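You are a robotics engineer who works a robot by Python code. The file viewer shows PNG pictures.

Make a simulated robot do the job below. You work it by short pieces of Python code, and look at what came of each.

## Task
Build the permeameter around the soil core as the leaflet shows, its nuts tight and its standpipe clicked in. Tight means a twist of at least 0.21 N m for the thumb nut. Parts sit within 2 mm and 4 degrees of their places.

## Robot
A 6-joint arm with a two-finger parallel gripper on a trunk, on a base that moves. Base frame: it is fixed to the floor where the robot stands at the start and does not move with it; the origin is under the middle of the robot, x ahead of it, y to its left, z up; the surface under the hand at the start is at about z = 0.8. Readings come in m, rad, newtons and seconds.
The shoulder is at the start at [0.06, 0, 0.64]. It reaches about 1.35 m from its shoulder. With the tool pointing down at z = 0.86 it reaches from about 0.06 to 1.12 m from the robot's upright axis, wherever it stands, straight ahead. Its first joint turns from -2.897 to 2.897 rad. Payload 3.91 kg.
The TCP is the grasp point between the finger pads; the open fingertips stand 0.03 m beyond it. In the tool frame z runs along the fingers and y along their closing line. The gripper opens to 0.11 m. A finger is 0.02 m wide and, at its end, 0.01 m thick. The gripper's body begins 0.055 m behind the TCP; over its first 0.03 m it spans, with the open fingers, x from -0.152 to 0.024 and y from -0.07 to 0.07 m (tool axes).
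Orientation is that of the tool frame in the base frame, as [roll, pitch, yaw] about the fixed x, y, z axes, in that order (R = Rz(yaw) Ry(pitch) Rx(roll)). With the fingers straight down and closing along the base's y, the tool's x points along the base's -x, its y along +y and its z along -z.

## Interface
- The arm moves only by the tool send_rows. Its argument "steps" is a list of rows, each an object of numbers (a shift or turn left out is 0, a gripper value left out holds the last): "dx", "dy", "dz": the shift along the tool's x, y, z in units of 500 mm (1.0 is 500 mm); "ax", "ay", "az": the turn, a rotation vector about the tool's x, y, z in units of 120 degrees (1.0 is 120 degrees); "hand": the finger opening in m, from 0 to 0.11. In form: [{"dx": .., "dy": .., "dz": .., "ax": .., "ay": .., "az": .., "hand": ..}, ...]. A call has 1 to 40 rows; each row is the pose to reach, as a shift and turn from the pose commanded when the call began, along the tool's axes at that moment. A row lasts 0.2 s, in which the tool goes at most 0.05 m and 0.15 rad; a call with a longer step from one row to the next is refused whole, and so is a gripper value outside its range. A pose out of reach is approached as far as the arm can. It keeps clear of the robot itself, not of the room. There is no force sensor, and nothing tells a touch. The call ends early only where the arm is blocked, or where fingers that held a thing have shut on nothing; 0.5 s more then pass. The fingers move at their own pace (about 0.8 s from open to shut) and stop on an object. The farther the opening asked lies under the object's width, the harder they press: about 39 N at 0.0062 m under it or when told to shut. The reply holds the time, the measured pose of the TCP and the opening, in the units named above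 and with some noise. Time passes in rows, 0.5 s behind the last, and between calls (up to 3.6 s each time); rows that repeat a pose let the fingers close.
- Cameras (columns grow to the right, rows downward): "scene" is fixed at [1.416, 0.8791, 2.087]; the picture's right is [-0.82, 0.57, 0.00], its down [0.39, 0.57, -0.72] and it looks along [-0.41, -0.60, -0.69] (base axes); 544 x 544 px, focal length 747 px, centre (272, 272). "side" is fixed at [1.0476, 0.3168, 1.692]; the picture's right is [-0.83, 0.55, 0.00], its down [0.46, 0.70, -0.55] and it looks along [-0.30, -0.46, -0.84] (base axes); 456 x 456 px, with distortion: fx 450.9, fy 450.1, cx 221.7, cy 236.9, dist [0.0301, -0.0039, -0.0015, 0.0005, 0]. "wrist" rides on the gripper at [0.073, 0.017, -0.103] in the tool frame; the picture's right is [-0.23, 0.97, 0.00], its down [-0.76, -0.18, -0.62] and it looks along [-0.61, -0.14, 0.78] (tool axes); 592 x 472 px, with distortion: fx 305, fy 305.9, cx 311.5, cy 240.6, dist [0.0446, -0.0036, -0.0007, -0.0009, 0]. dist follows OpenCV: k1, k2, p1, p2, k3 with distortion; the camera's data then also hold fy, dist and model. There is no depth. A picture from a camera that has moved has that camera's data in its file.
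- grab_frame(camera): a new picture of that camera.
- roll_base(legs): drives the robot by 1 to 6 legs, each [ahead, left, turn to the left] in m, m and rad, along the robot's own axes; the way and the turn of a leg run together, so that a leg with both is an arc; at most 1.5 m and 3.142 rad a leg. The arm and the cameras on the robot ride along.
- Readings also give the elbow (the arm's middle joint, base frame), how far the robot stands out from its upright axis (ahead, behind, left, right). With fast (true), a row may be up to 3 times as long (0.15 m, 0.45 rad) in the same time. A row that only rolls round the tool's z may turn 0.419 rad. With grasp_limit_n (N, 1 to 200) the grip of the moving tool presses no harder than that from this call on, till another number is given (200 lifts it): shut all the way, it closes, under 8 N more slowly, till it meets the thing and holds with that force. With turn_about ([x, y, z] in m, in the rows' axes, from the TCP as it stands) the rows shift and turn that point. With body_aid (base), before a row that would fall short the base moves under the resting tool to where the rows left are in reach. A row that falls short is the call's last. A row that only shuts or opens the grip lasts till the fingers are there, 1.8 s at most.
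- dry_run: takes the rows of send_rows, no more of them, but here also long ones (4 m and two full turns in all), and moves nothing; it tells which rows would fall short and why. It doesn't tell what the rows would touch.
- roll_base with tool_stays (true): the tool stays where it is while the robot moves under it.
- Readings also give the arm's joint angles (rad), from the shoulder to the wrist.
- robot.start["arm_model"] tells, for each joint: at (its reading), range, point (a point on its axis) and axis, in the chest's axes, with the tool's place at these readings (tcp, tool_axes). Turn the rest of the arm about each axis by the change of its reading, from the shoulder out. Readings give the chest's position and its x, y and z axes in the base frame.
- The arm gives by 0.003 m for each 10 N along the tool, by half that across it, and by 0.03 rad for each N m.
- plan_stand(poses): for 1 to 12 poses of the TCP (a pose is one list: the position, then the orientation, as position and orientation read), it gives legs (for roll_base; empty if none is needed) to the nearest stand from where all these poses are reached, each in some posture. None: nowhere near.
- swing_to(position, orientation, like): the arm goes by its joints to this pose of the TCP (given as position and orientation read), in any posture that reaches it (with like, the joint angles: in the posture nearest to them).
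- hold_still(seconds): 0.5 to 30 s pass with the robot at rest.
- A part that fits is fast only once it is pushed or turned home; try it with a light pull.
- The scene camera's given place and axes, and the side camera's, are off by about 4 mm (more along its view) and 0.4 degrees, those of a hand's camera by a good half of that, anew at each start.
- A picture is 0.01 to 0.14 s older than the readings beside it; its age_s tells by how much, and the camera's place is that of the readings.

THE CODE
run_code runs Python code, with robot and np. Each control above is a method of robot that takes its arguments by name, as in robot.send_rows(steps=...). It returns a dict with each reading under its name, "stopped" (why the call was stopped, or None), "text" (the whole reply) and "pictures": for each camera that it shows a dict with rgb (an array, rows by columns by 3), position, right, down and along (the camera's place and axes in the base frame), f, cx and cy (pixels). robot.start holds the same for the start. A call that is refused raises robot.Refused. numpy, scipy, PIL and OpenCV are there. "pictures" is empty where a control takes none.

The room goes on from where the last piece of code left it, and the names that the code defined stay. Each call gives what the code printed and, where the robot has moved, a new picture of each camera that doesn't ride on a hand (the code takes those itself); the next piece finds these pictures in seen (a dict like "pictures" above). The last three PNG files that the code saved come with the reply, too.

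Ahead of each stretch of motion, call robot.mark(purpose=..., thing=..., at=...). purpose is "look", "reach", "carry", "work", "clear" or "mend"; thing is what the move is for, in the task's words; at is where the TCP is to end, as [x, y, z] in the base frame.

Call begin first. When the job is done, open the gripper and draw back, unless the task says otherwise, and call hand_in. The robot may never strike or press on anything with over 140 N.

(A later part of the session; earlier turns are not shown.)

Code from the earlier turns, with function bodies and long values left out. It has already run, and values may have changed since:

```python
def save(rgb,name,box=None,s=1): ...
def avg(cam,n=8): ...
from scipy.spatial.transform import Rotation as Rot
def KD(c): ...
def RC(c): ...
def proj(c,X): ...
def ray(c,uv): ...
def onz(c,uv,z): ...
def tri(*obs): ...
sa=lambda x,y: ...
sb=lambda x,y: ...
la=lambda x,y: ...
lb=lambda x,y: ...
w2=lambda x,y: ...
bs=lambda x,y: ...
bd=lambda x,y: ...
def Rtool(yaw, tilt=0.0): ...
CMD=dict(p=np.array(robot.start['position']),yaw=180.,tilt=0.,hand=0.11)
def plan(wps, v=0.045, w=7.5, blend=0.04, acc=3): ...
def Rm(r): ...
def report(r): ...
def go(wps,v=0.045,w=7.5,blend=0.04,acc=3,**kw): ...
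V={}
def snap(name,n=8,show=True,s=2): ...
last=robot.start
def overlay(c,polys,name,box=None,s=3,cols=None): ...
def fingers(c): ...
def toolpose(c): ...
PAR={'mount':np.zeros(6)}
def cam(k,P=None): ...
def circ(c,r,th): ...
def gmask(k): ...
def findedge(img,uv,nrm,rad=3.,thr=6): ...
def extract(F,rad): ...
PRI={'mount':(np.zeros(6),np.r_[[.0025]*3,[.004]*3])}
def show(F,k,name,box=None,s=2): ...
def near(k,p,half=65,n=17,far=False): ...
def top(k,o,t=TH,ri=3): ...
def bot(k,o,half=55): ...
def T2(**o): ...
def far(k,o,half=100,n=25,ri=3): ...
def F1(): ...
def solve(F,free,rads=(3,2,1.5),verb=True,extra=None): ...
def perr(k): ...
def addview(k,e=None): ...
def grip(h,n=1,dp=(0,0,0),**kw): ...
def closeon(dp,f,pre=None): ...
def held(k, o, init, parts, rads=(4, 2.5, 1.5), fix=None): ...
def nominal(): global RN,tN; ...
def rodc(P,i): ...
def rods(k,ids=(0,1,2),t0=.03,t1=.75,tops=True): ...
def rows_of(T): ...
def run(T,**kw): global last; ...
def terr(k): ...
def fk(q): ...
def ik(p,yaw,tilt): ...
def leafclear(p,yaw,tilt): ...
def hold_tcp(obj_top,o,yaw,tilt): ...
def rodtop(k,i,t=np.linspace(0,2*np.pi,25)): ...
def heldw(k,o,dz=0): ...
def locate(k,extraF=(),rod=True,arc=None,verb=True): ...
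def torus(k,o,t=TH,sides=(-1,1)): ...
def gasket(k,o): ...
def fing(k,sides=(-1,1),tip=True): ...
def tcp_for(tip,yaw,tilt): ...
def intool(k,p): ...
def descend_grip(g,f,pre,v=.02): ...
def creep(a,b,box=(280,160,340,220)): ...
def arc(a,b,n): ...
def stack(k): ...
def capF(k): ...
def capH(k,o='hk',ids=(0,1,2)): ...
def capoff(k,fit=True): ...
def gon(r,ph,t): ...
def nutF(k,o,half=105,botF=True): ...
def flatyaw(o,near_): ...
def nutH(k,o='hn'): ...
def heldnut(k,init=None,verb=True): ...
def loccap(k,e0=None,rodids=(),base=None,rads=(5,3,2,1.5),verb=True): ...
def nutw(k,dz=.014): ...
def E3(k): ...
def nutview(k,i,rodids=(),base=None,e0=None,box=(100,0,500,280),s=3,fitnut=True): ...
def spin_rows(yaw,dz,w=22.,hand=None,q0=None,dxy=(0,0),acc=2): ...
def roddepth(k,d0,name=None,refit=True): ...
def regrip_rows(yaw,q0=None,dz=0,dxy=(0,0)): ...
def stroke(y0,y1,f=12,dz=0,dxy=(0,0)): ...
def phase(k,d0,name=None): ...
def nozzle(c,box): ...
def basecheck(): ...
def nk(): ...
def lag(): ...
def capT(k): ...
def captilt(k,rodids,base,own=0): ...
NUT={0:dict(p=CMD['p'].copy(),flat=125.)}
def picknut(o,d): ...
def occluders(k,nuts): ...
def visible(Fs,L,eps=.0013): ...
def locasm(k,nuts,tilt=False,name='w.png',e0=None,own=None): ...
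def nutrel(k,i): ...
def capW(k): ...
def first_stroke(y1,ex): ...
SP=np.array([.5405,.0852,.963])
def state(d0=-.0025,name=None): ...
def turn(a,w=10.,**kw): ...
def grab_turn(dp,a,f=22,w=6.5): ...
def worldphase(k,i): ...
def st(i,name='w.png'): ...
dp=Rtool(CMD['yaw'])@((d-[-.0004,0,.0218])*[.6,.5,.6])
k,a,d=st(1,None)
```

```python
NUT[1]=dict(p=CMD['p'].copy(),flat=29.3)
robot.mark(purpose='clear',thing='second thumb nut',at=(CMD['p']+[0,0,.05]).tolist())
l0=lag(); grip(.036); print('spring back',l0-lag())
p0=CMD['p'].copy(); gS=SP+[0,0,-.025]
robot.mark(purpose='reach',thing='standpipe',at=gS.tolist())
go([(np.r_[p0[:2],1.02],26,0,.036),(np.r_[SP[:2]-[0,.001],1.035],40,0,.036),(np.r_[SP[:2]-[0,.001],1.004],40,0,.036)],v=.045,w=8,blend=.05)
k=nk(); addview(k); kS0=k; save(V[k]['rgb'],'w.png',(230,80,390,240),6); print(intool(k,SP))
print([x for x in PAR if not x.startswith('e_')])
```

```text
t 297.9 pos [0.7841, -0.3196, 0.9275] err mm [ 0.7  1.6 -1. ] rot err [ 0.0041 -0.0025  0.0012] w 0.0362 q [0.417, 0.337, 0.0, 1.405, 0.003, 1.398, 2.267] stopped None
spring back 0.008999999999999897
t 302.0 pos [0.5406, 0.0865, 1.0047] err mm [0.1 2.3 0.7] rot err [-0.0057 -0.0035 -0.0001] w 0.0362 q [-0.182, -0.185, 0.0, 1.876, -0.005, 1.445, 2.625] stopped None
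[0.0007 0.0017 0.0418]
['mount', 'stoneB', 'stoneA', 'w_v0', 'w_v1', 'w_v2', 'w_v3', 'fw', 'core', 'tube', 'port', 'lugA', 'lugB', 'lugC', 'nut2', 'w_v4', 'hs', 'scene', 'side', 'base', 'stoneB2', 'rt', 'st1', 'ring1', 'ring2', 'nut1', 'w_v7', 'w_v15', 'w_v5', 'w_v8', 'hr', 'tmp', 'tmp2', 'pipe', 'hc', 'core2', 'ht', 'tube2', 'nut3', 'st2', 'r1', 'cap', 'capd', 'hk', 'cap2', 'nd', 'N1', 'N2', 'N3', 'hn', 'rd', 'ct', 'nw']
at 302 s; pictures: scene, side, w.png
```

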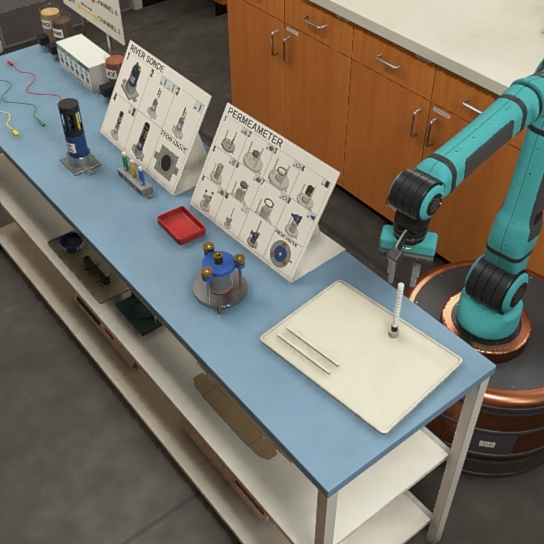

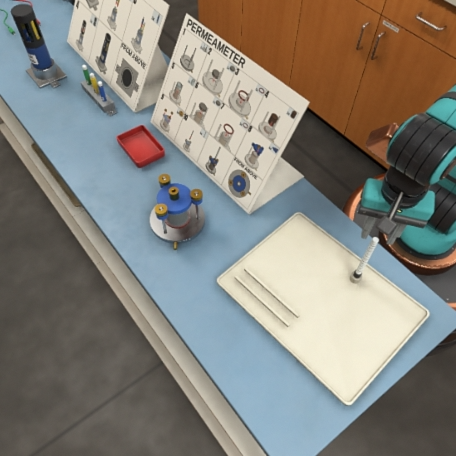

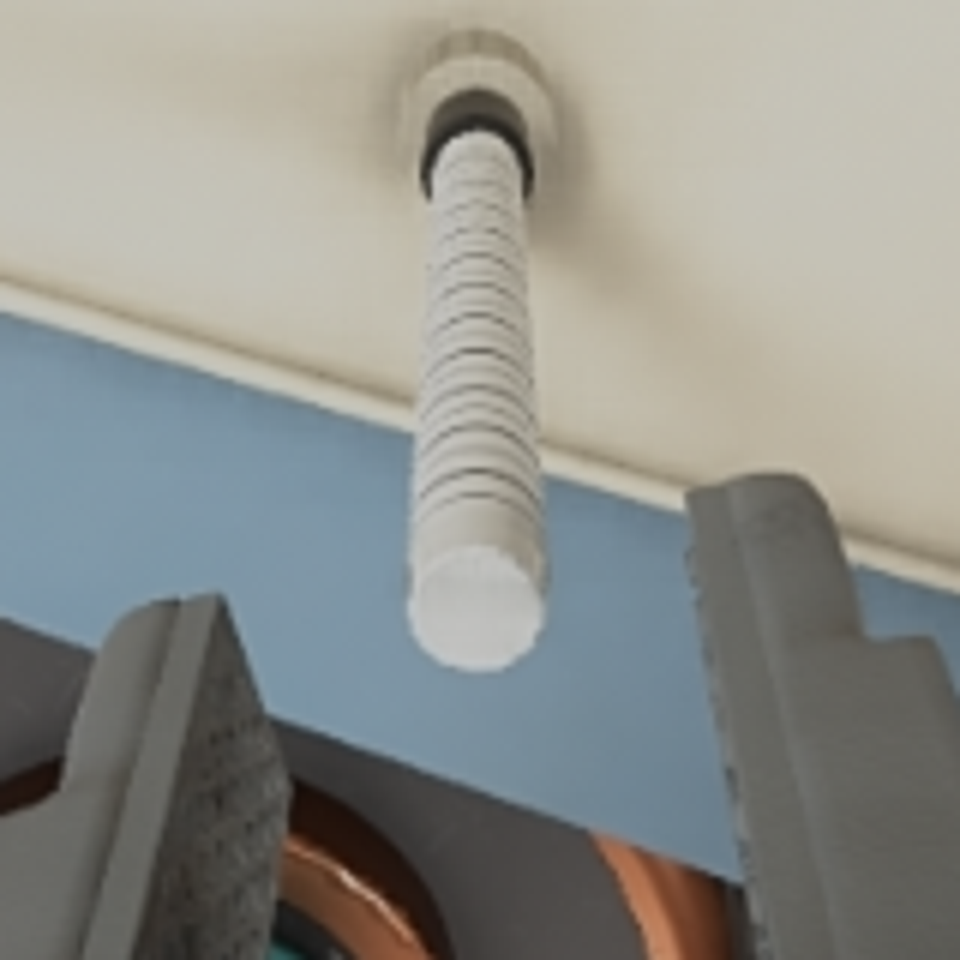

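```python
V['D4']=avg('side',4); V['S4']=avg('scene',4)
for a_,n_ in(('D4','side'),('S4','scene')): V[a_].setdefault('name',n_)
print(PAR['pipe'],PAR['port'],PAR['cap2'],PAR['capd'])
# standpipe model: top centre, lean (2); dims: r tube, r collar, collar top below pipe top, collar bottom, r spigot, tip
PAR['sp']=np.r_[SP,0,0]; PRI['sp']=(PAR['sp'].copy(),np.array([.002,.002,.002,.01,.01]))
PAR['sd']=np.array([.006,.008,.122,.138,.004,.158]); PRI['sd']=(PAR['sd'].copy(),np.array([.0003,.001,.01,.01,.001,.01]))
def spframe(P,c,o):
    if o=='sp': R=Rot.from_rotvec([P[o][3],P[o][4],0]).as_matrix(); return P[o][:3],R@[0,0,-1.]
    R=Rot.from_rotvec([P[o][3],P[o][4],0]).as_matrix(); c=c if 'tp' in c else cam(HK['k'],P); return c['tp']+c['tR']@P[o][:3],c['tR']@R@[0,0,1.]
HK={}
def basis(P,c,o):
    p,a=spframe(P,c,o); u=c['position']-p; u=u-a*(u@a); D=np.linalg.norm(u); u=u/D; return p,a,u,np.cross(a,u),D
def ringF(k,o,ri,zi,a0,a1,n,m=True):
    def fn(P,c,t):
        p,a,u,v,D=basis(P,c,o); return p+a*(0 if zi is None else P['sd'][zi])+P['sd'][ri]*(np.outer(np.cos(t),u)+np.outer(np.sin(t),v))
    return (k,fn,np.radians(np.linspace(a0,a1,n)),m and 'tcp' in V[k])
def sideF(k,o,ri,z0,z1,n,m=True):
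    out=[]
    for sg in(-1,1):
        def fn(P,c,t,sg=sg):
            p,a,u,v,D=basis(P,c,o); r=P['sd'][ri]; b=sg*np.arccos(r/D); return p+r*(np.cos(b)*u+np.sin(b)*v)+np.outer(t*.1,a)
        out.append((k,fn,np.linspace(z0,z1,n)*10,m and 'tcp' in V[k]))
    return out
k=kS0
F1=[ringF(k,'sp',0,None,80,280,20)]+sideF(k,'sp',0,.002,.018,6); solve(F1,['sp'],(5,3,2))
F2=F1+[ringF(k,'sp',1,3,-80,80,12),ringF(k,'sp',1,2,95,125,4),ringF(k,'sp',1,2,-125,-95,4),ringF(k,'sp',0,2,-70,70,10)]+sideF(k,'sp',1,.125,.135,4)
solve(F2,['sp','sd'],(3,2,1.5)); show(F2,k,'w.png',(270,75,350,200),8); print(intool(k,PAR['sp'][:3]))
```

```text
[0.5405 0.0852 0.963  0.008  0.12  ] [ 0.593  -0.0215  0.8367  0.0111  0.022   0.0049] [ 0.7875 -0.271   0.8926  0.1274] [0.04   0.013  0.011  0.0224]
sp [537.57  85.6  963.63   0.84   0.31] +- [0.71 0.35 1.37 8.44 9.67]
{'v115': (32, 0.19)}
sp [537.83  85.74 964.3   -0.    -5.43] +- [0.8  0.41 1.69 3.67 7.18]
sd [  5.94   7.85 127.27 141.65   4.   158.  ] +- [ 0.11  0.19  4.    4.32  1.   10.  ]
{'v115': (70, 0.11)}
[-0.001  -0.0004  0.0405]
at 302 s; pictures: w.png
```

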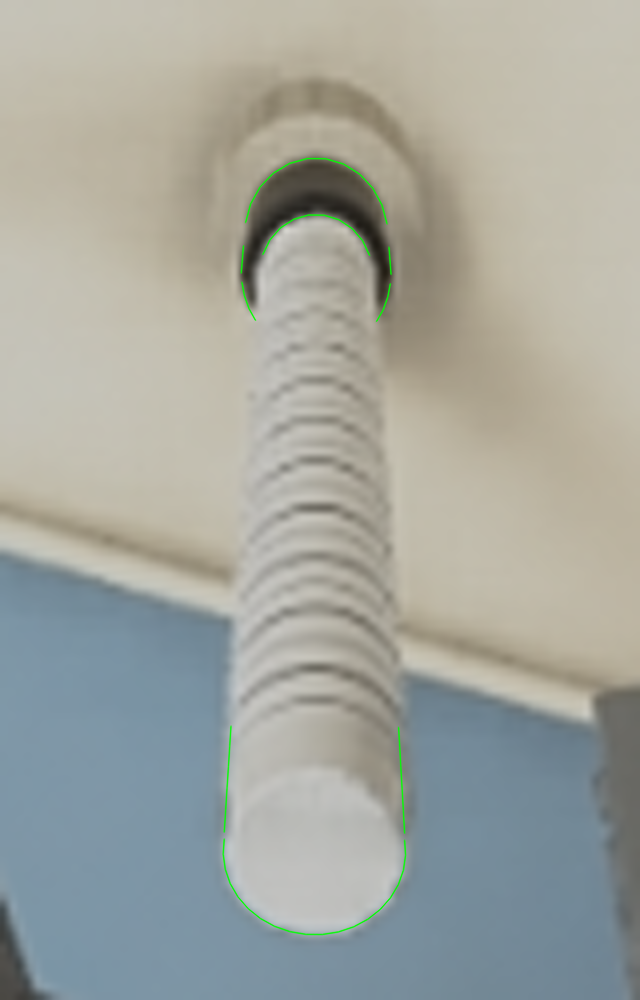

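```python
pB=NUT[1]['p'].copy(); pB[2]=.929; pB[:2]=[.7828,-.3205]; p0=CMD['p'].copy(); pSh=p0.copy()
robot.mark(purpose='reach',thing='second thumb nut',at=pB.tolist())
go([(p0+[0.004,-.006,.02],41,0,.036),(np.r_[pB[:2],1.0],74.3,0,.038),(pB,74.3,0,.038)],v=.045,w=8,blend=.04,acc=4)
k,a,d=st(1)
```

```text
t 306.3 pos [0.7838, -0.3218, 0.9291] err mm [ 1.  -1.3  0.1] rot err [-0.0011 -0.0003  0.0002] w 0.0362 q [0.419, 0.337, 0.0, 1.403, 0.0, 1.398, 1.426] stopped None
e_v116 [ 3.16 -0.01  1.26 -0.06  1.06  3.82] +- [0.1  0.08 0.12 1.54 1.46 1.2 ]
ct [ 0.04 -0.14 -0.19  1.23  0.27 -2.29] +- [0.08 0.07 0.16 2.39 2.17 1.95]
{'v116': (141, 0.1)}
v116 tip err mm [ 2.36 -1.88 -0.89] rot [-0.0006 -0.0003  0.0028]
v116 nut 1 phase 6.4 res 0.13 42 [ 0.04  0.08 -2.31]
>> yaw 74.3 w 0.0362 lag -0.0002 nut in tool [ 1.51 -1.26 21.3 ] phase in tool 7.9
at 306 s; pictures: scene, side, w.png
```

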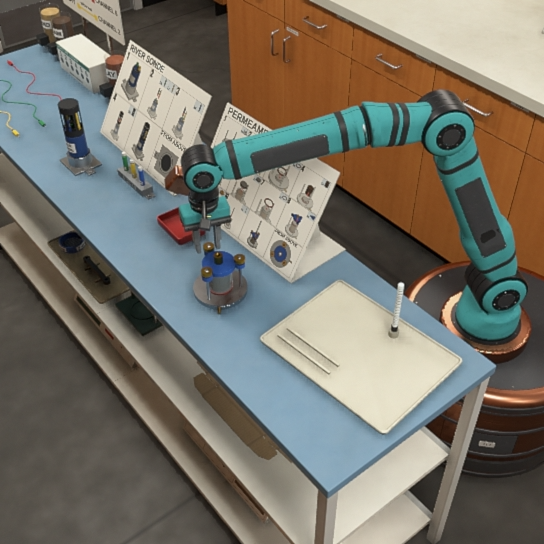

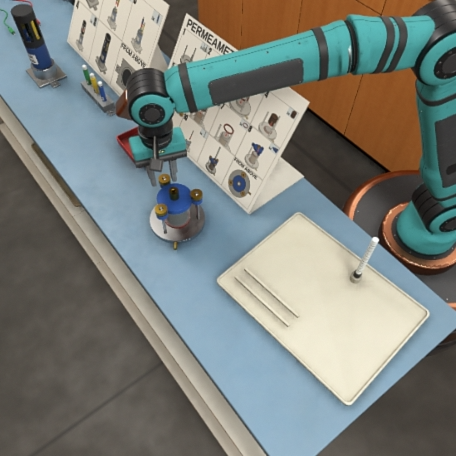

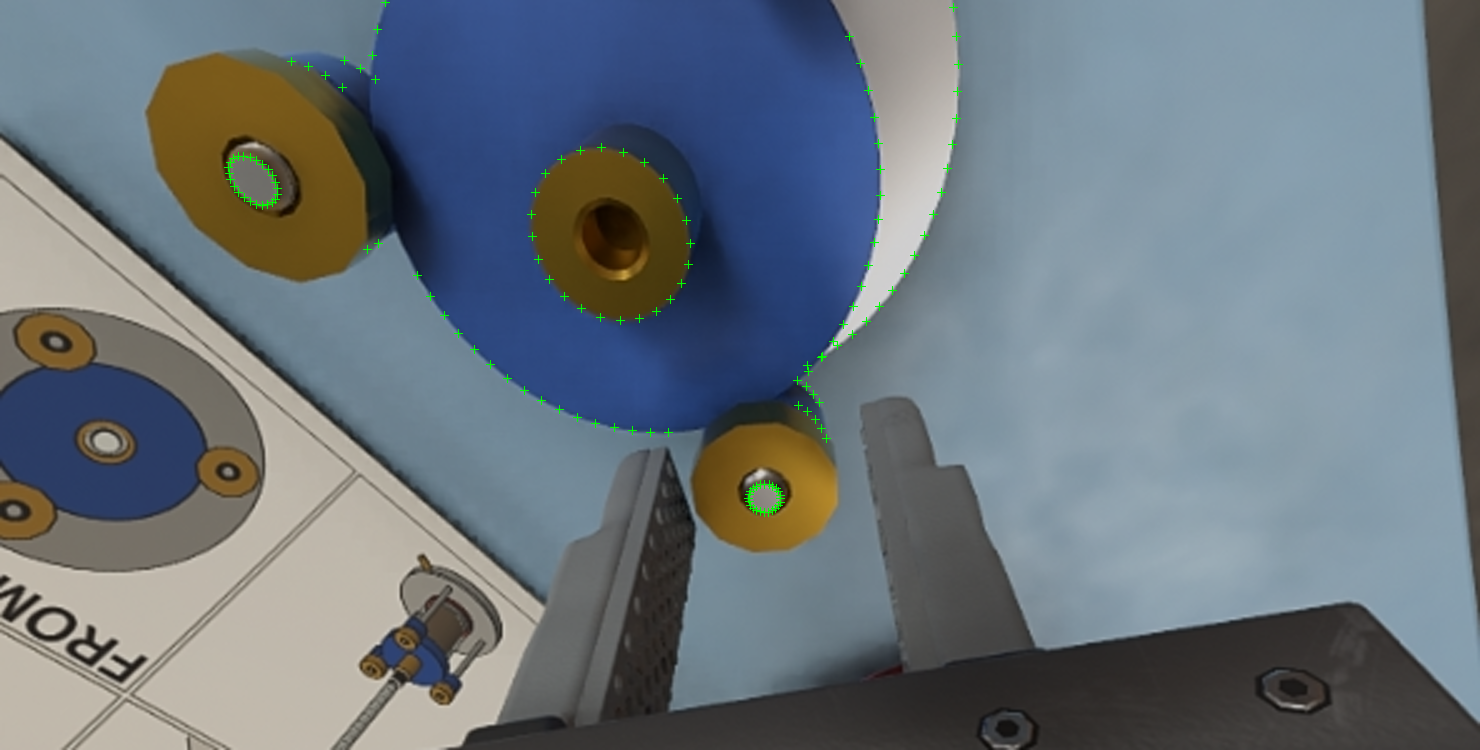

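```python
dp=Rtool(CMD['yaw'])@((d-[-.0004,0,.0218])*[.7,.7,.5])
robot.mark(purpose='work',thing='second thumb nut',at=(CMD['p']+dp).tolist())
closeon(dp,36); print(lag(),last['width'])
turn(20,w=5); k,a,d=st(1); worldphase(k,0); basecheck()
```

```text
t 307.0 pos [0.782, -0.3202, 0.9288] err mm [-0.3 -1.2 -0.4] rot err [-0.0005  0.0018  0.0002] w 0.025 q [0.417, 0.335, 0.0, 1.405, 0.0, 1.398, 1.428] stopped None
-0.00018698064199362818 0.025
t 308.4 pos [0.7828, -0.3197, 0.928] err mm [ 0.5 -0.7 -1.2] rot err [-0.0028  0.0013  0.0133] w 0.0257 q [0.415, 0.332, 0.0, 1.408, -0.002, 1.395, 1.766] stopped None
e_v117 [ 3.28 -0.24  0.32  0.8   0.6   4.76] +- [0.25 0.14 0.14 1.43 1.9  2.23]
ct [-0.05 -0.32 -0.13  0.08 -1.3  -5.26] +- [0.15 0.11 0.18 2.28 2.48 2.58]
{'v117': (126, 0.11)}
v117 tip err mm [ 2.28 -1.   -0.61] rot [-0.0025 -0.0009  0.019 ]
v117 nut 1 phase 21.1 res 0.1 26 [-0.23 -0.12 -2.29]
>> yaw 54.3 w 0.0257 lag 0.0129 nut in tool [-0.65  0.16 21.77] phase in tool 3.2
v117 nut 0 phase 14.7 res 0.13 48 [ 0.1   0.01 -2.38]
outlet shift px [-0.16 -0.23] [-0.38 -0.28]
at 308 s; pictures: scene, side, w.png
```

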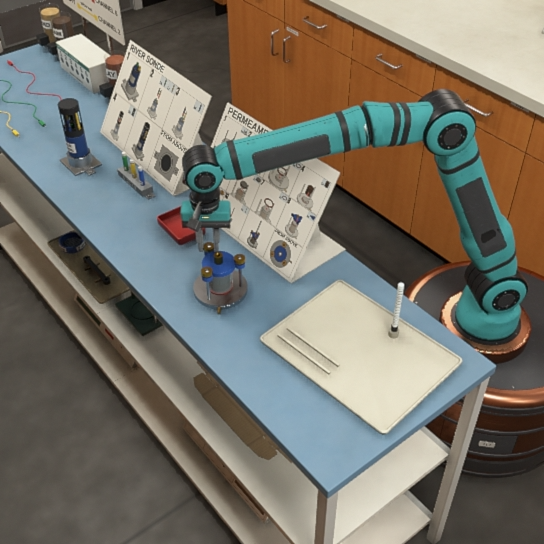

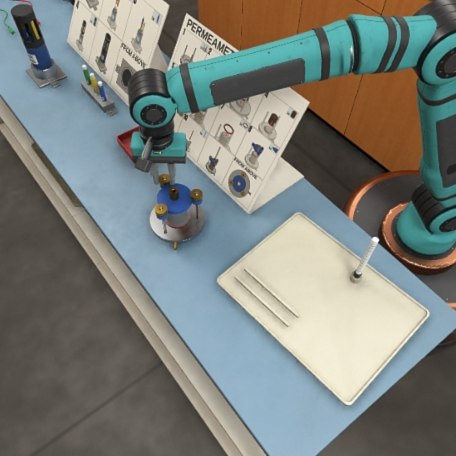

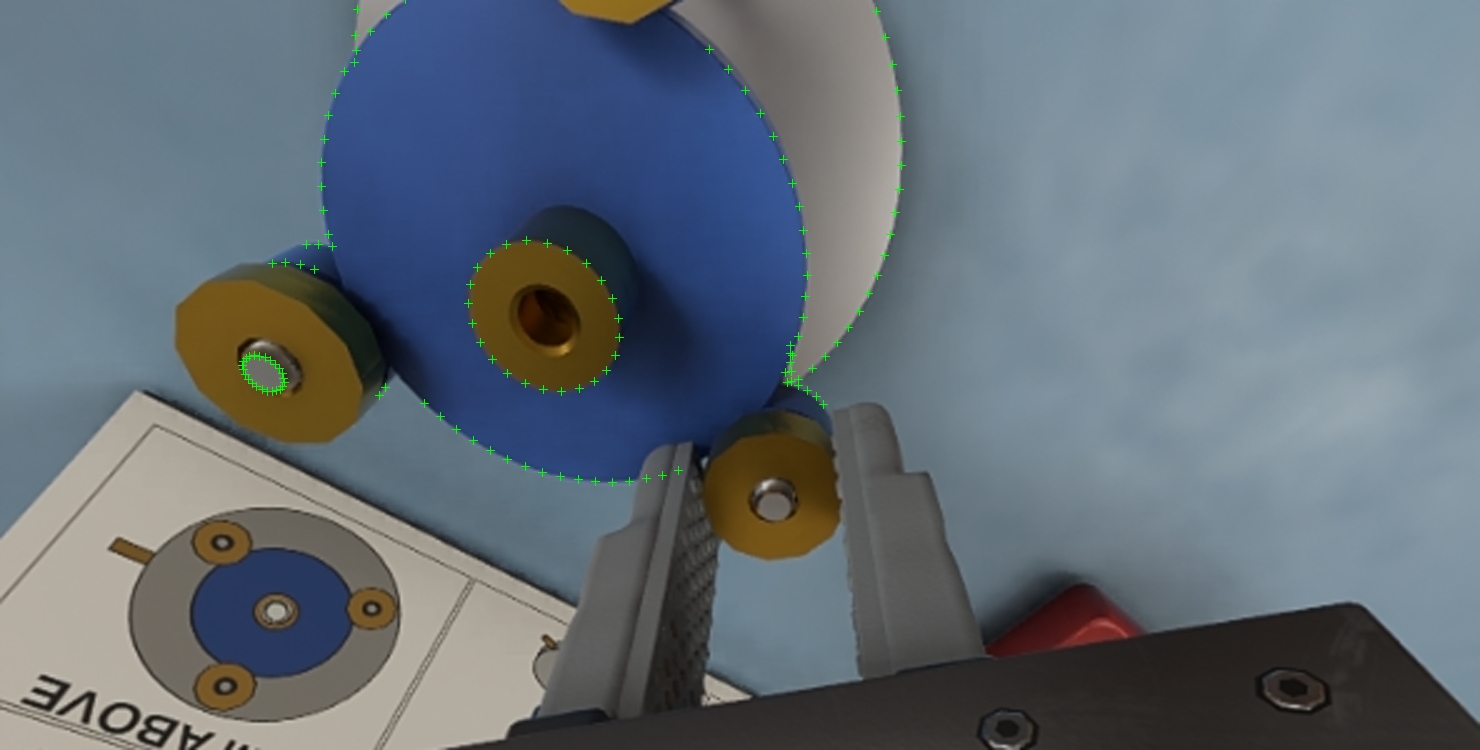

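```python
robot.mark(purpose='clear',thing='second thumb nut',at=(CMD['p']+[0,0,.03]).tolist())
l0=lag(); grip(.036); print('spring back',l0-lag()); k,a,d=st(1,None)
pC=NUT[2]['p'].copy(); pC[2]=.9294; p0=CMD['p'].copy()
robot.mark(purpose='reach',thing='third thumb nut',at=pC.tolist())
go([(np.r_[p0[:2],.966],58,0,.038),(np.r_[pC[:2],.966],86,0,.04),(pC,87.3,0,.038)],v=.02,w=8,blend=.012,acc=2)
k,a,d=st(2)
```

```text
t 309.0 pos [0.7837, -0.3172, 0.9287] err mm [ 1.4  1.8 -0.5] rot err [0.0001 0.0019 0.0063] w 0.0364 q [0.414, 0.332, 0.0, 1.408, -0.002, 1.396, 1.777] stopped None
spring back 0.009999999999999787
e_v118 [ 3.75 -0.08  0.62  0.37 -0.46 10.77] +- [0.12 0.1  0.12 1.18 1.52 1.41]
ct [ 0.05 -0.18 -0.08 -1.33 -0.16 -4.27] +- [0.1  0.08 0.16 2.17 2.29 2.06]
{'v118': (158, 0.14)}
v118 tip err mm [ 2.39  0.76 -0.11] rot [-0.0032  0.0012  0.0136]
v118 nut 1 phase 22.6 res 0.13 48 [-0.04  0.06 -2.39]
>> yaw 54.3 w 0.0364 lag 0.0029 nut in tool [-2.17  1.07 22.27] phase in tool 1.7
t 311.3 pos [0.832, -0.2487, 0.9311] err mm [0.9 0.9 1.7] rot err [-0.0019  0.0017 -0.0017] w 0.0395 q [0.311, 0.37, 0.0, 1.351, -0.002, 1.419, 1.309] stopped None
e_v119 [ 3.14  1.08  0.28  0.66 -0.11  9.77] +- [0.1  0.1  0.12 0.97 1.01 1.18]
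ct [-0.12 -0.26 -0.05  2.19 -0.98 -4.29] +- [0.11 0.1  0.19 3.02 3.15 1.99]
{'v119': (224, 0.18)}
v119 tip err mm [1.75 1.08 0.37] rot [-0.0015  0.0027  0.0088]
v119 nut 2 phase 5.3 res 0.17 47 [ 0.06  0.11 -2.17]
>> yaw 87.3 w 0.0395 lag -0.0021 nut in tool [-0.35 -0.06 22.96] phase in tool -8.0
at 311 s; pictures: scene, side, w.png
```

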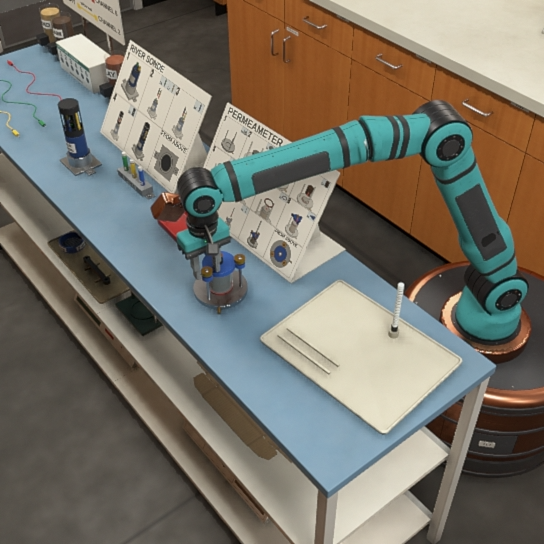

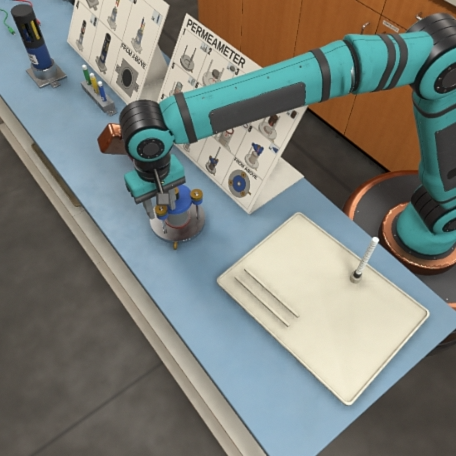

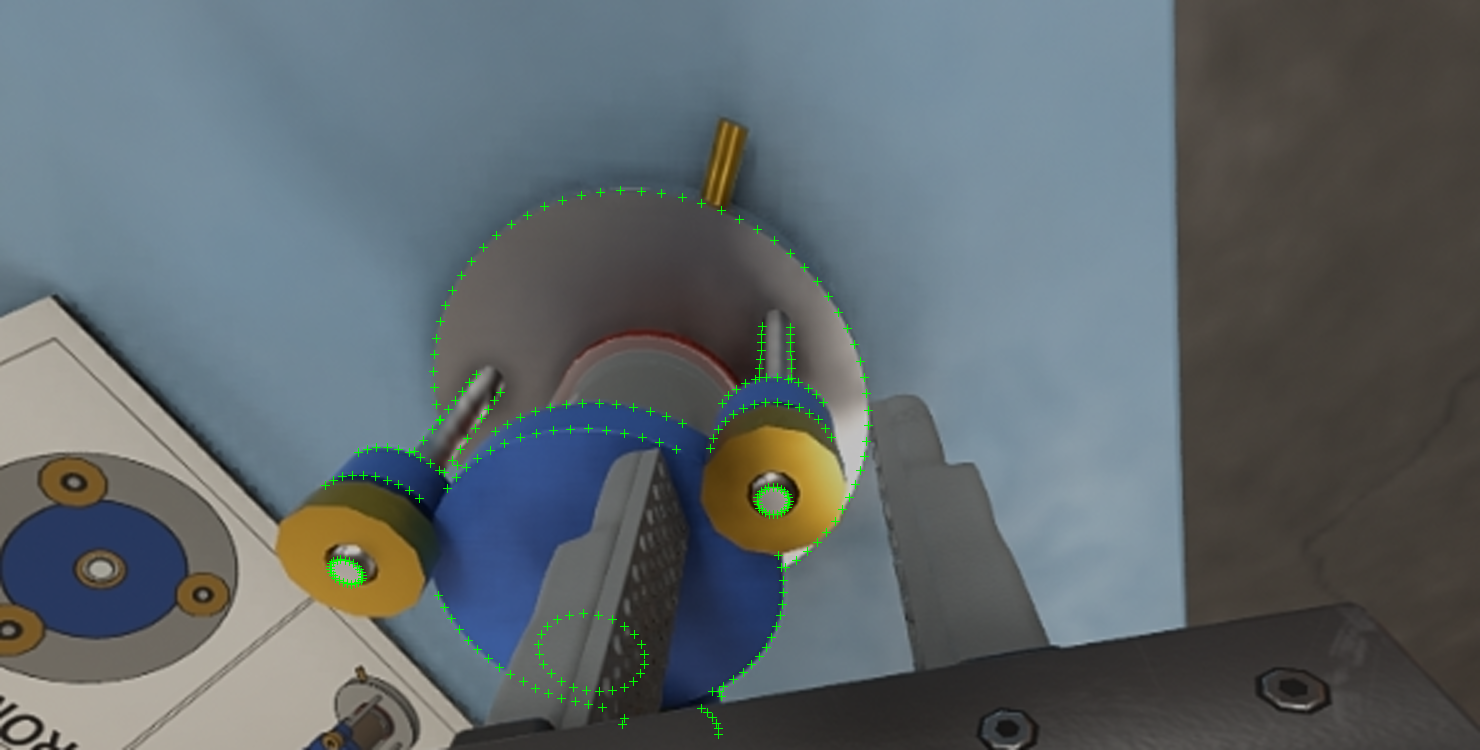

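```python
dp=Rtool(CMD['yaw'])@((d-[-.0004,0,.0218])*[.7,.7,.6])
robot.mark(purpose='work',thing='third thumb nut',at=(CMD['p']+dp).tolist())
closeon(dp,36); print(lag(),last['width'])
turn(20,w=5); k,a,d=st(2); worldphase(k,0); basecheck()
```

```text
t 311.9 pos [0.832, -0.2489, 0.9306] err mm [0.9 0.6 1.9] rot err [ 0.0001  0.0016 -0.0017] w 0.025 q [0.311, 0.372, 0.0, 1.351, -0.002, 1.419, 1.309] stopped None
-0.002079783401256252 0.025
t 313.3 pos [0.8319, -0.2488, 0.9306] err mm [0.8 0.7 2. ] rot err [-0.0009  0.0032  0.0154] w 0.0262 q [0.311, 0.37, 0.0, 1.353, -0.002, 1.415, 1.641] stopped None
e_v120 [ 3.54 -0.43 -0.42  2.53  1.24  6.83] +- [0.22 0.19 0.14 1.47 1.91 1.77]
ct [-0.04 -0.33  0.19 -0.91 -1.5  -7.74] +- [0.17 0.12 0.22 3.53 3.51 2.66]
{'v120': (157, 0.15)}
v120 tip err mm [2.2  0.37 0.76] rot [-0.0004  0.0027  0.0201]
v120 nut 2 phase 26.1 res 0.11 27 [ 0.3  -0.48 -2.1 ]
>> yaw 67.3 w 0.0262 lag 0.015 nut in tool [ 0.13 -0.57 22.59] phase in tool 11.2
v120 nut 0 phase 14.8 res 0.16 48 [ 0.26  0.17 -2.25]
outlet shift px [-0.23 -0.1 ] [-0.29 -0.1 ]
at 313 s; pictures: scene, side, w.png
```

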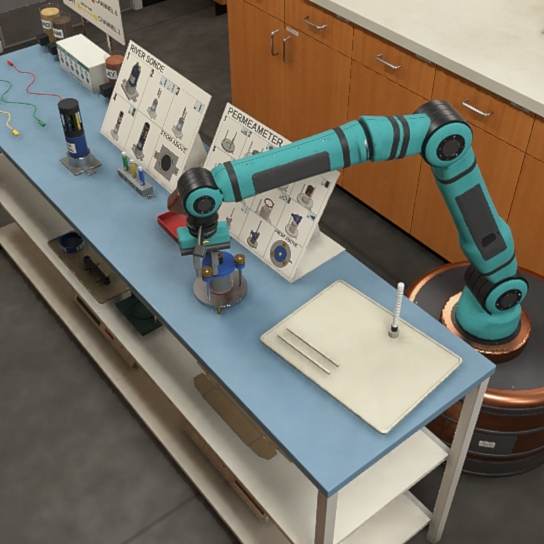

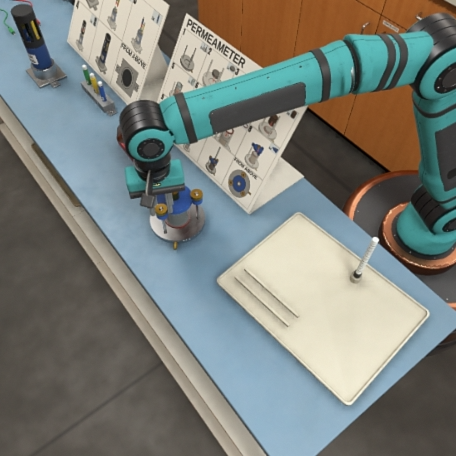

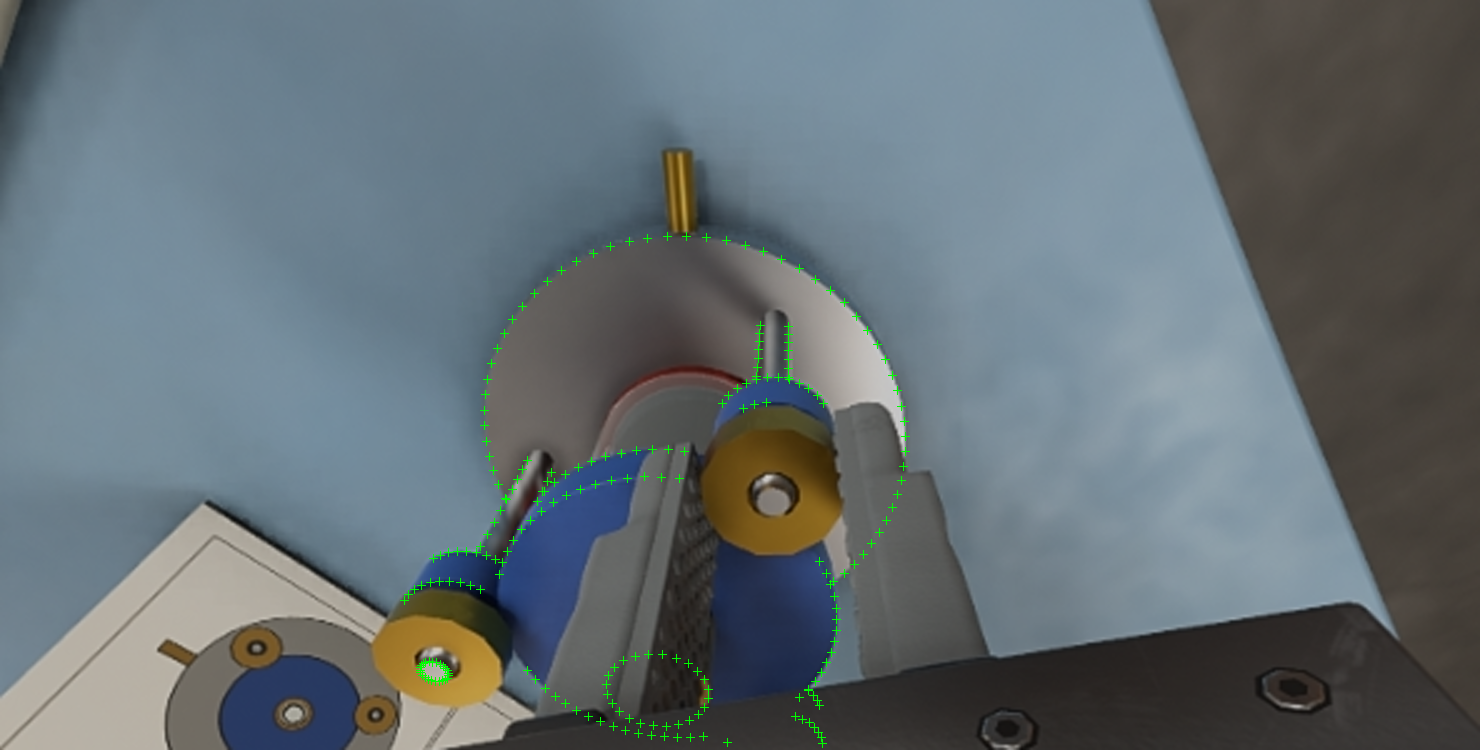

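```python
robot.mark(purpose='clear',thing='third thumb nut',at=(CMD['p']+[0,0,.03]).tolist())
l0=lag(); grip(.036); print('spring back',l0-lag())
pA=NUT[0]['p'].copy(); pA[2]=.9294; pA[:2]=[.7455,-.2432]; p0=CMD['p'].copy()
robot.mark(purpose='reach',thing='first thumb nut',at=pA.tolist())
go([(np.r_[p0[:2],.966],67.3,0,.038),(np.r_[pA[:2],.966],66.5,0,.04),(pA,66.5,0,.038)],v=.02,w=8,blend=.012,acc=2)
k,a,d=st(0,None); worldphase(k,2)
assert np.abs(d-[-.0004,0,.0218]).max()<.003
dp=Rtool(CMD['yaw'])@((d-[-.0004,0,.0218])*[.7,.7,.6])
robot.mark(purpose='work',thing='first thumb nut',at=(CMD['p']+dp).tolist())
closeon(dp,36); print(lag(),last['width'])
turn(20,w=5); k,a,d=st(0); basecheck()
```

```text
t 313.8 pos [0.8325, -0.2487, 0.9287] err mm [1.4 0.8 0.1] rot err [ 0.0001  0.0028 -0.0026] w 0.0363 q [0.312, 0.372, 0.0, 1.353, -0.002, 1.417, 1.658] stopped None
spring back 0.018000000000000016
t 316.1 pos [0.7458, -0.2409, 0.9296] err mm [0.3 2.3 0.2] rot err [-0.002  -0.002   0.0004] w 0.0393 q [0.337, 0.225, 0.0, 1.559, -0.002, 1.351, 1.642] stopped None
e_v121 [ 2.03  0.3   0.26 -0.72  0.44  8.69] +- [0.08 0.11 0.13 1.04 0.9  1.12]
ct [ 0.04 -0.27 -0.07  0.89  0.21 -5.97] +- [0.07 0.09 0.18 2.62 2.58 1.69]
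{'v121': (221, 0.18)}
v121 tip err mm [ 2.03  1.02 -0.64] rot [-0.0029 -0.0017  0.0102]
v121 nut 0 phase 14.6 res 0.11 48 [ 0.02  0.15 -2.34]
>> yaw 66.5 w 0.0393 lag 0.0019 nut in tool [-0.91 -0.76 21.95] phase in tool -8.1
v121 nut 2 phase 25.7 res 0.12 48 [-0.17  0.21 -1.87]
t 316.7 pos [0.7445, -0.2404, 0.9289] err mm [-0.4  2.9 -0.4] rot err [-0.002  -0.002   0.0004] w 0.0249 q [0.339, 0.223, 0.0, 1.56, -0.002, 1.351, 1.642] stopped None
-5.129898643585484e-05 0.0249
t 318.0 pos [0.7445, -0.2425, 0.9283] err mm [-0.4  0.8 -0.9] rot err [-0.0011  0.0032  0.0104] w 0.0266 q [0.34, 0.227, 0.0, 1.555, 0.0, 1.36, 1.979] stopped None
e_v122 [ 3.46 -0.58 -0.13 -0.56  1.93  9.86] +- [0.08 0.12 0.11 1.05 1.16 1.12]
ct [ 0.03 -0.12 -0.08 -0.8   1.63 -5.87] +- [0.06 0.1  0.17 2.28 2.38 1.71]
{'v122': (181, 0.18)}
v122 tip err mm [ 1.08  0.22 -0.52] rot [-0.0013  0.0059  0.0215]
v122 nut 0 phase 8.6 res 0.08 28 [ 0.11  0.26 -2.44]
>> yaw 46.5 w 0.0266 lag 0.011 nut in tool [ 0.59  0.09 21.91] phase in tool 7.9
outlet shift px [-0.22 -0.11] [-0.22 -0.24]
at 318 s; pictures: scene, side, w.png
```

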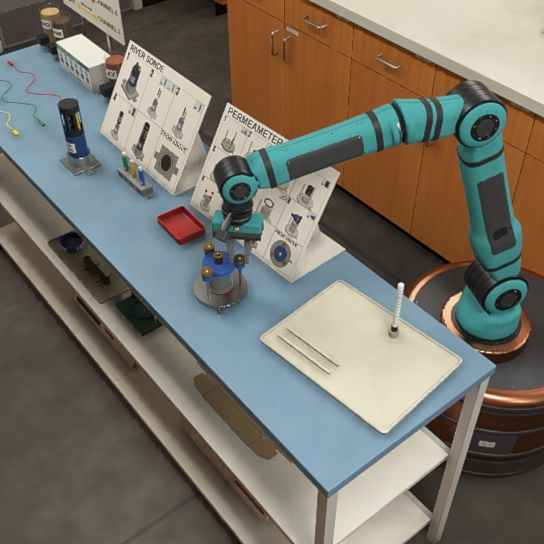

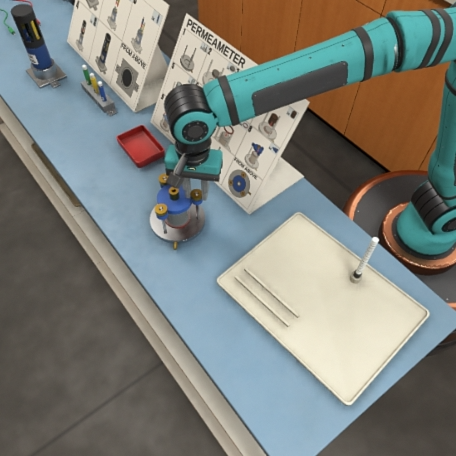

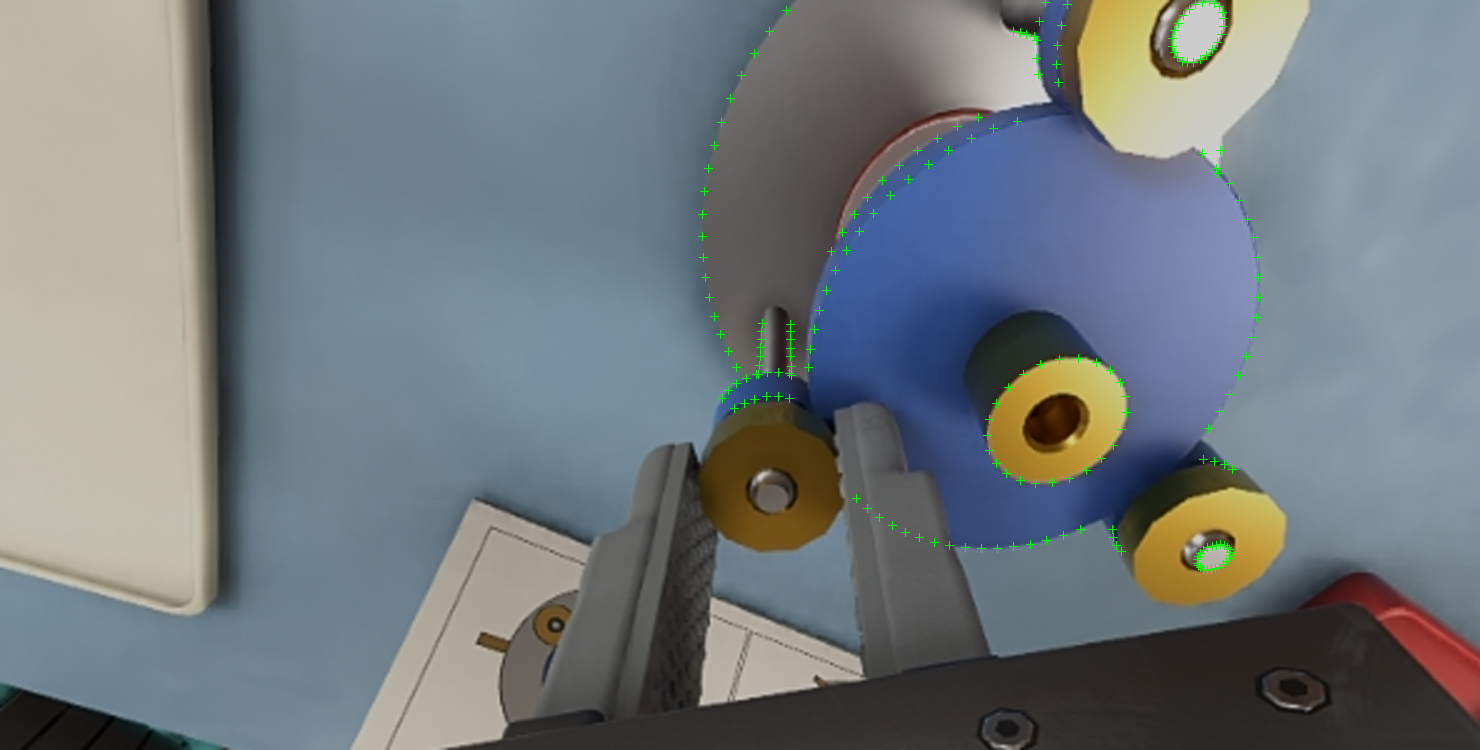

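```python
robot.mark(purpose='clear',thing='first thumb nut',at=(CMD['p']+[0,0,.05]).tolist())
l0=lag(); grip(.036); print('spring back',l0-lag())
p0=CMD['p'].copy(); gS=np.r_[pSh[:2]+[-.0006,0],.9385]
robot.mark(purpose='reach',thing='standpipe',at=gS.tolist())
go([(np.r_[p0[:2],1.02],46.5,0,.036),(np.r_[gS[:2],1.04],40,0,.036),(gS,40,0,.028)],v=.045,w=8,blend=.035,acc=4)
k=nk(); addview(k); kS1=k; save(V[k]['rgb'],'w.png',(230,90,390,270),6)
```

```text
t 318.5 pos [0.7465, -0.2427, 0.9295] err mm [1.6 0.6 0.3] rot err [-0.0025 -0.0026  0.0014] w 0.0366 q [0.34, 0.225, 0.0, 1.557, -0.002, 1.354, 1.988] stopped None
spring back 0.008999999999999897
t 323.1 pos [0.5396, 0.0873, 0.9388] err mm [-0.3  3.1  0.3] rot err [ 0.0019  0.0003 -0.0031] w 0.0269 q [-0.178, -0.175, 0.0, 1.99, 0.0, 1.325, 2.625] stopped None
at 323 s; pictures: scene, side, w.png
```

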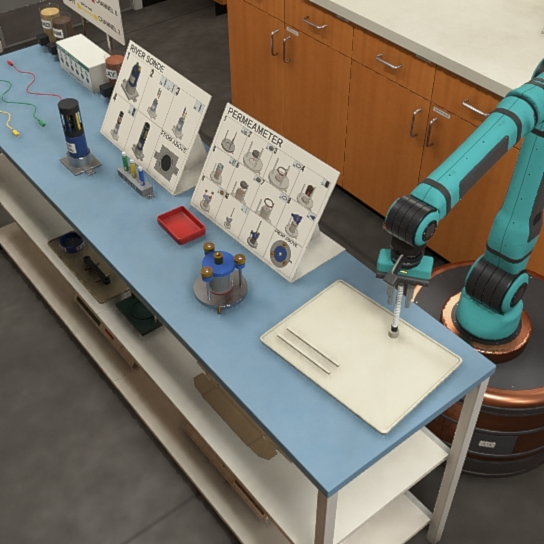

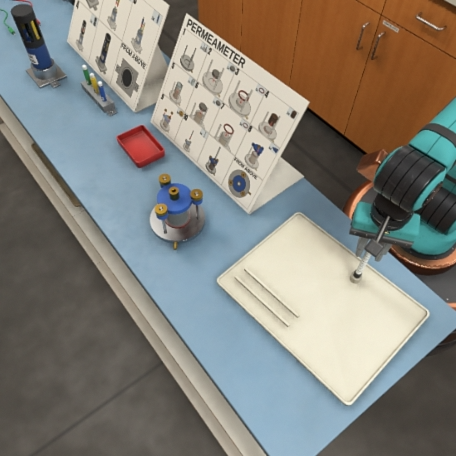

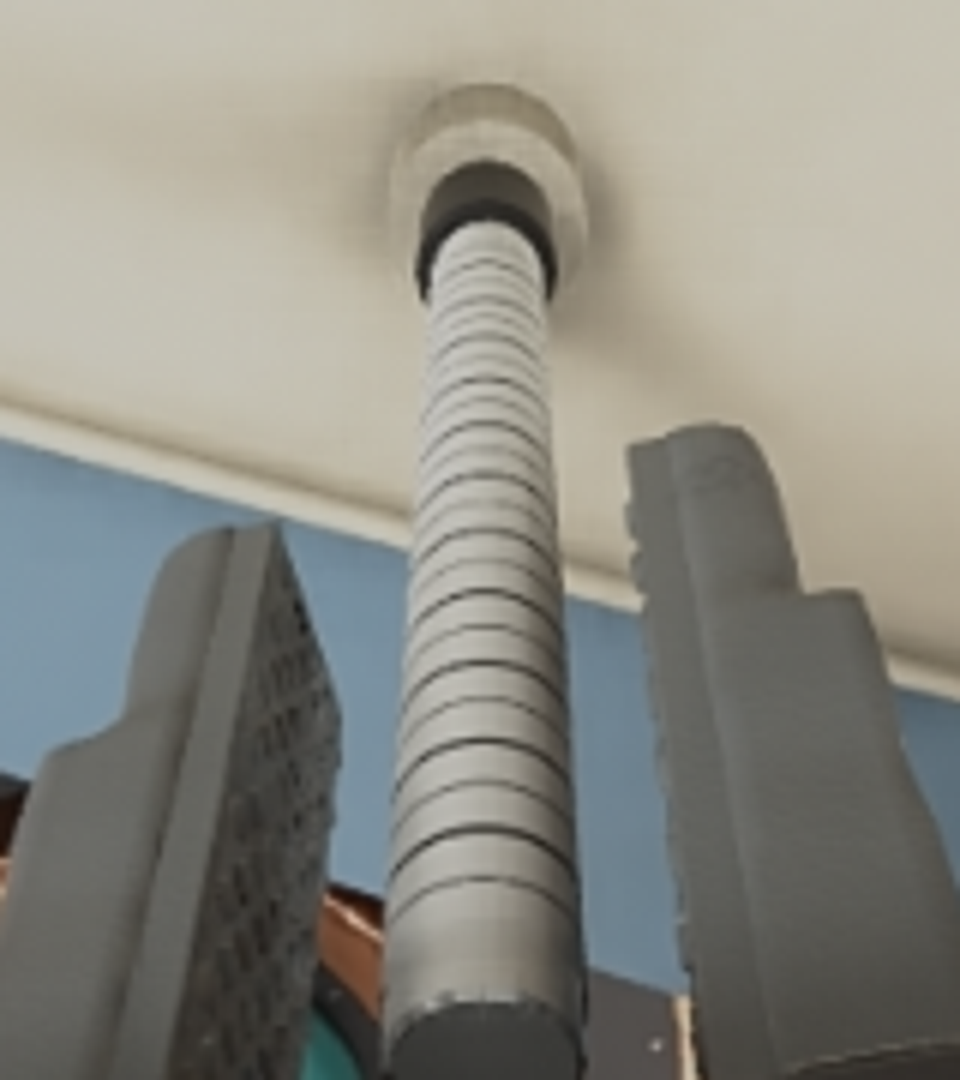

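```python
def collarF(k,o): return [ringF(k,o,1,3,-80,80,14,False),ringF(k,o,1,2,92,115,3,False),ringF(k,o,1,2,-115,-92,3,False),ringF(k,o,0,2,-70,70,12,False)]+sideF(k,o,1,PAR['sd'][2]+.002,PAR['sd'][3]-.002,4,False)
def topF(k,o): return [ringF(k,o,0,None,-85,85,16,False)]
k=kS1; PRI['sd']=(np.array([.006,.008,.127,.141,.004,.158]),np.array([.00005,.0001,.01,.01,.001,.01]))
for kk in(kS0,kS1): PRI['e_'+kk]=(np.zeros(6),np.r_[[.0006]*3,[.002]*3])
F3=topF(k,'sp')+collarF(k,'sp')+sideF(k,'sp',0,.012,.055,12,False)
solve(F3,['e_'+k],(6,4,2),False)
solve(F2+F3,['sp','sd','e_'+k,'e_'+kS0],(3,2,1.5)); show(F3,k,'w.png',(260,100,360,290),6)
p,ax=spframe(PAR,None,'sp'); print('top',intool(k,p),'at tips',intool(k,p+ax*.058),'collar bottom',intool(k,p+ax*PAR['sd'][3]))
```

```text
sp [538.4   85.79 964.7   -1.57   2.44] +- [0.68 0.5  0.97 3.01 5.42]
sd [  6.01   7.95 130.57 145.63   4.   158.  ] +- [ 0.04  0.08  2.35  2.76  1.   10.  ]
e_v123 [-0.12  0.04 -0.22 -1.59 -0.35  0.  ] +- [0.46 0.43 0.51 1.58 1.74 2.  ]
e_v115 [ 0.31 -0.09  0.07  1.6   0.08 -0.  ] +- [0.45 0.43 0.54 1.55 1.65 2.  ]
{'v115': (70, 0.1), 'v123': (79, 0.16)}
top [ 0.0003  0.0011 -0.027 ] at tips [0.0002 0.001  0.031 ] collar bottom [0.     0.0007 0.1186]
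at 323 s; pictures: w.png
```

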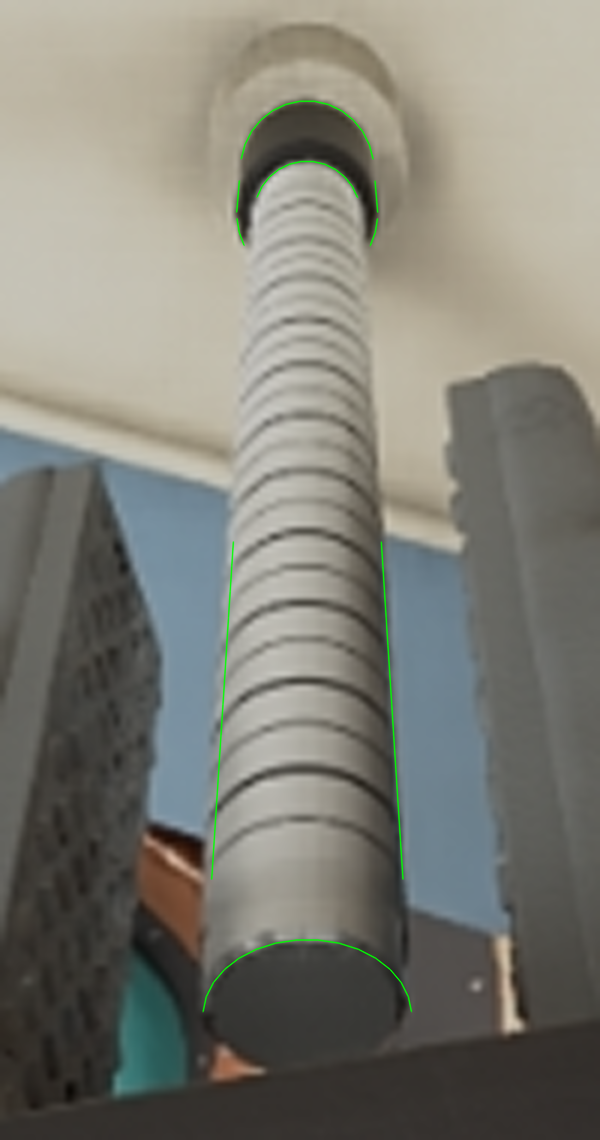

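```python
closeon(Rtool(CMD['yaw'])@np.array([.0003,.0008,0]),15)
k=nk(); addview(k); kS2=k
PAR['hp']=np.array([0,0,-.027,0,0.]); 
def heldpipe(k,free=('hp',),name='w.png',extra=[]):
    HK['k']=k; PRI['hp']=(PAR['hp'].copy(),np.array([.002,.002,.003,.02,.02]))
    Fh=topF(k,'hp')+collarF(k,'hp')+extra; solve(Fh,list(free),(4,2.5,1.5))
    if name: show(Fh,k,name,(260,95,360,290),6)
    c=cam(k); p,a=spframe(PAR,c,'hp'); print('collar bottom in tool',(intool(k,p+a*PAR['sd'][3])*1e3).round(2)); return Fh
heldpipe(k,name=None); assert .0095<last['width']<.0135
robot.mark(purpose='carry',thing='standpipe',at=[.7865,-.2715,1.033])
go([(CMD['p']+[0,0,.05],None,0,0)],v=.015,acc=3)
k=nk(); addview(k); kS3=k; V['D5']=avg('side',6); V['S5']=avg('scene',6); heldpipe(k)
save(V['D5']['rgb'],'a.png',(335,235,385,295),14); save(V['S5']['rgb'],'b.png',(372,290,422,350),14)
```

```text
t 324.5 pos [0.5407, 0.085, 0.9371] err mm [ 0.1  1.2 -1.4] rot err [-0.0001  0.0026 -0.0031] w 0.0115 q [-0.176, -0.173, 0.0, 1.99, 0.0, 1.325, 2.623] stopped None
hp [ -0.8   -0.78 -27.41  -4.23   0.72] +- [1.18 0.34 1.41 1.88 5.61]
{'v124': (54, 0.18)}
collar bottom in tool [ -0.69  -0.16 118.22]
t 326.1 pos [0.5394, 0.085, 0.987] err mm [-1.2  1.2 -1.5] rot err [-0.0001  0.0026 -0.0031] w 0.0115 q [-0.176, -0.182, 0.0, 1.906, 0.0, 1.419, 2.621] stopped None
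hp [ -0.93  -0.9  -27.27  -5.1    1.18] +- [1.06 0.31 1.27 1.75 5.03]
{'v125': (54, 0.14)}
collar bottom in tool [ -0.76  -0.16 118.36]
at 326 s; pictures: scene, side, w.png, a.png, b.png
```

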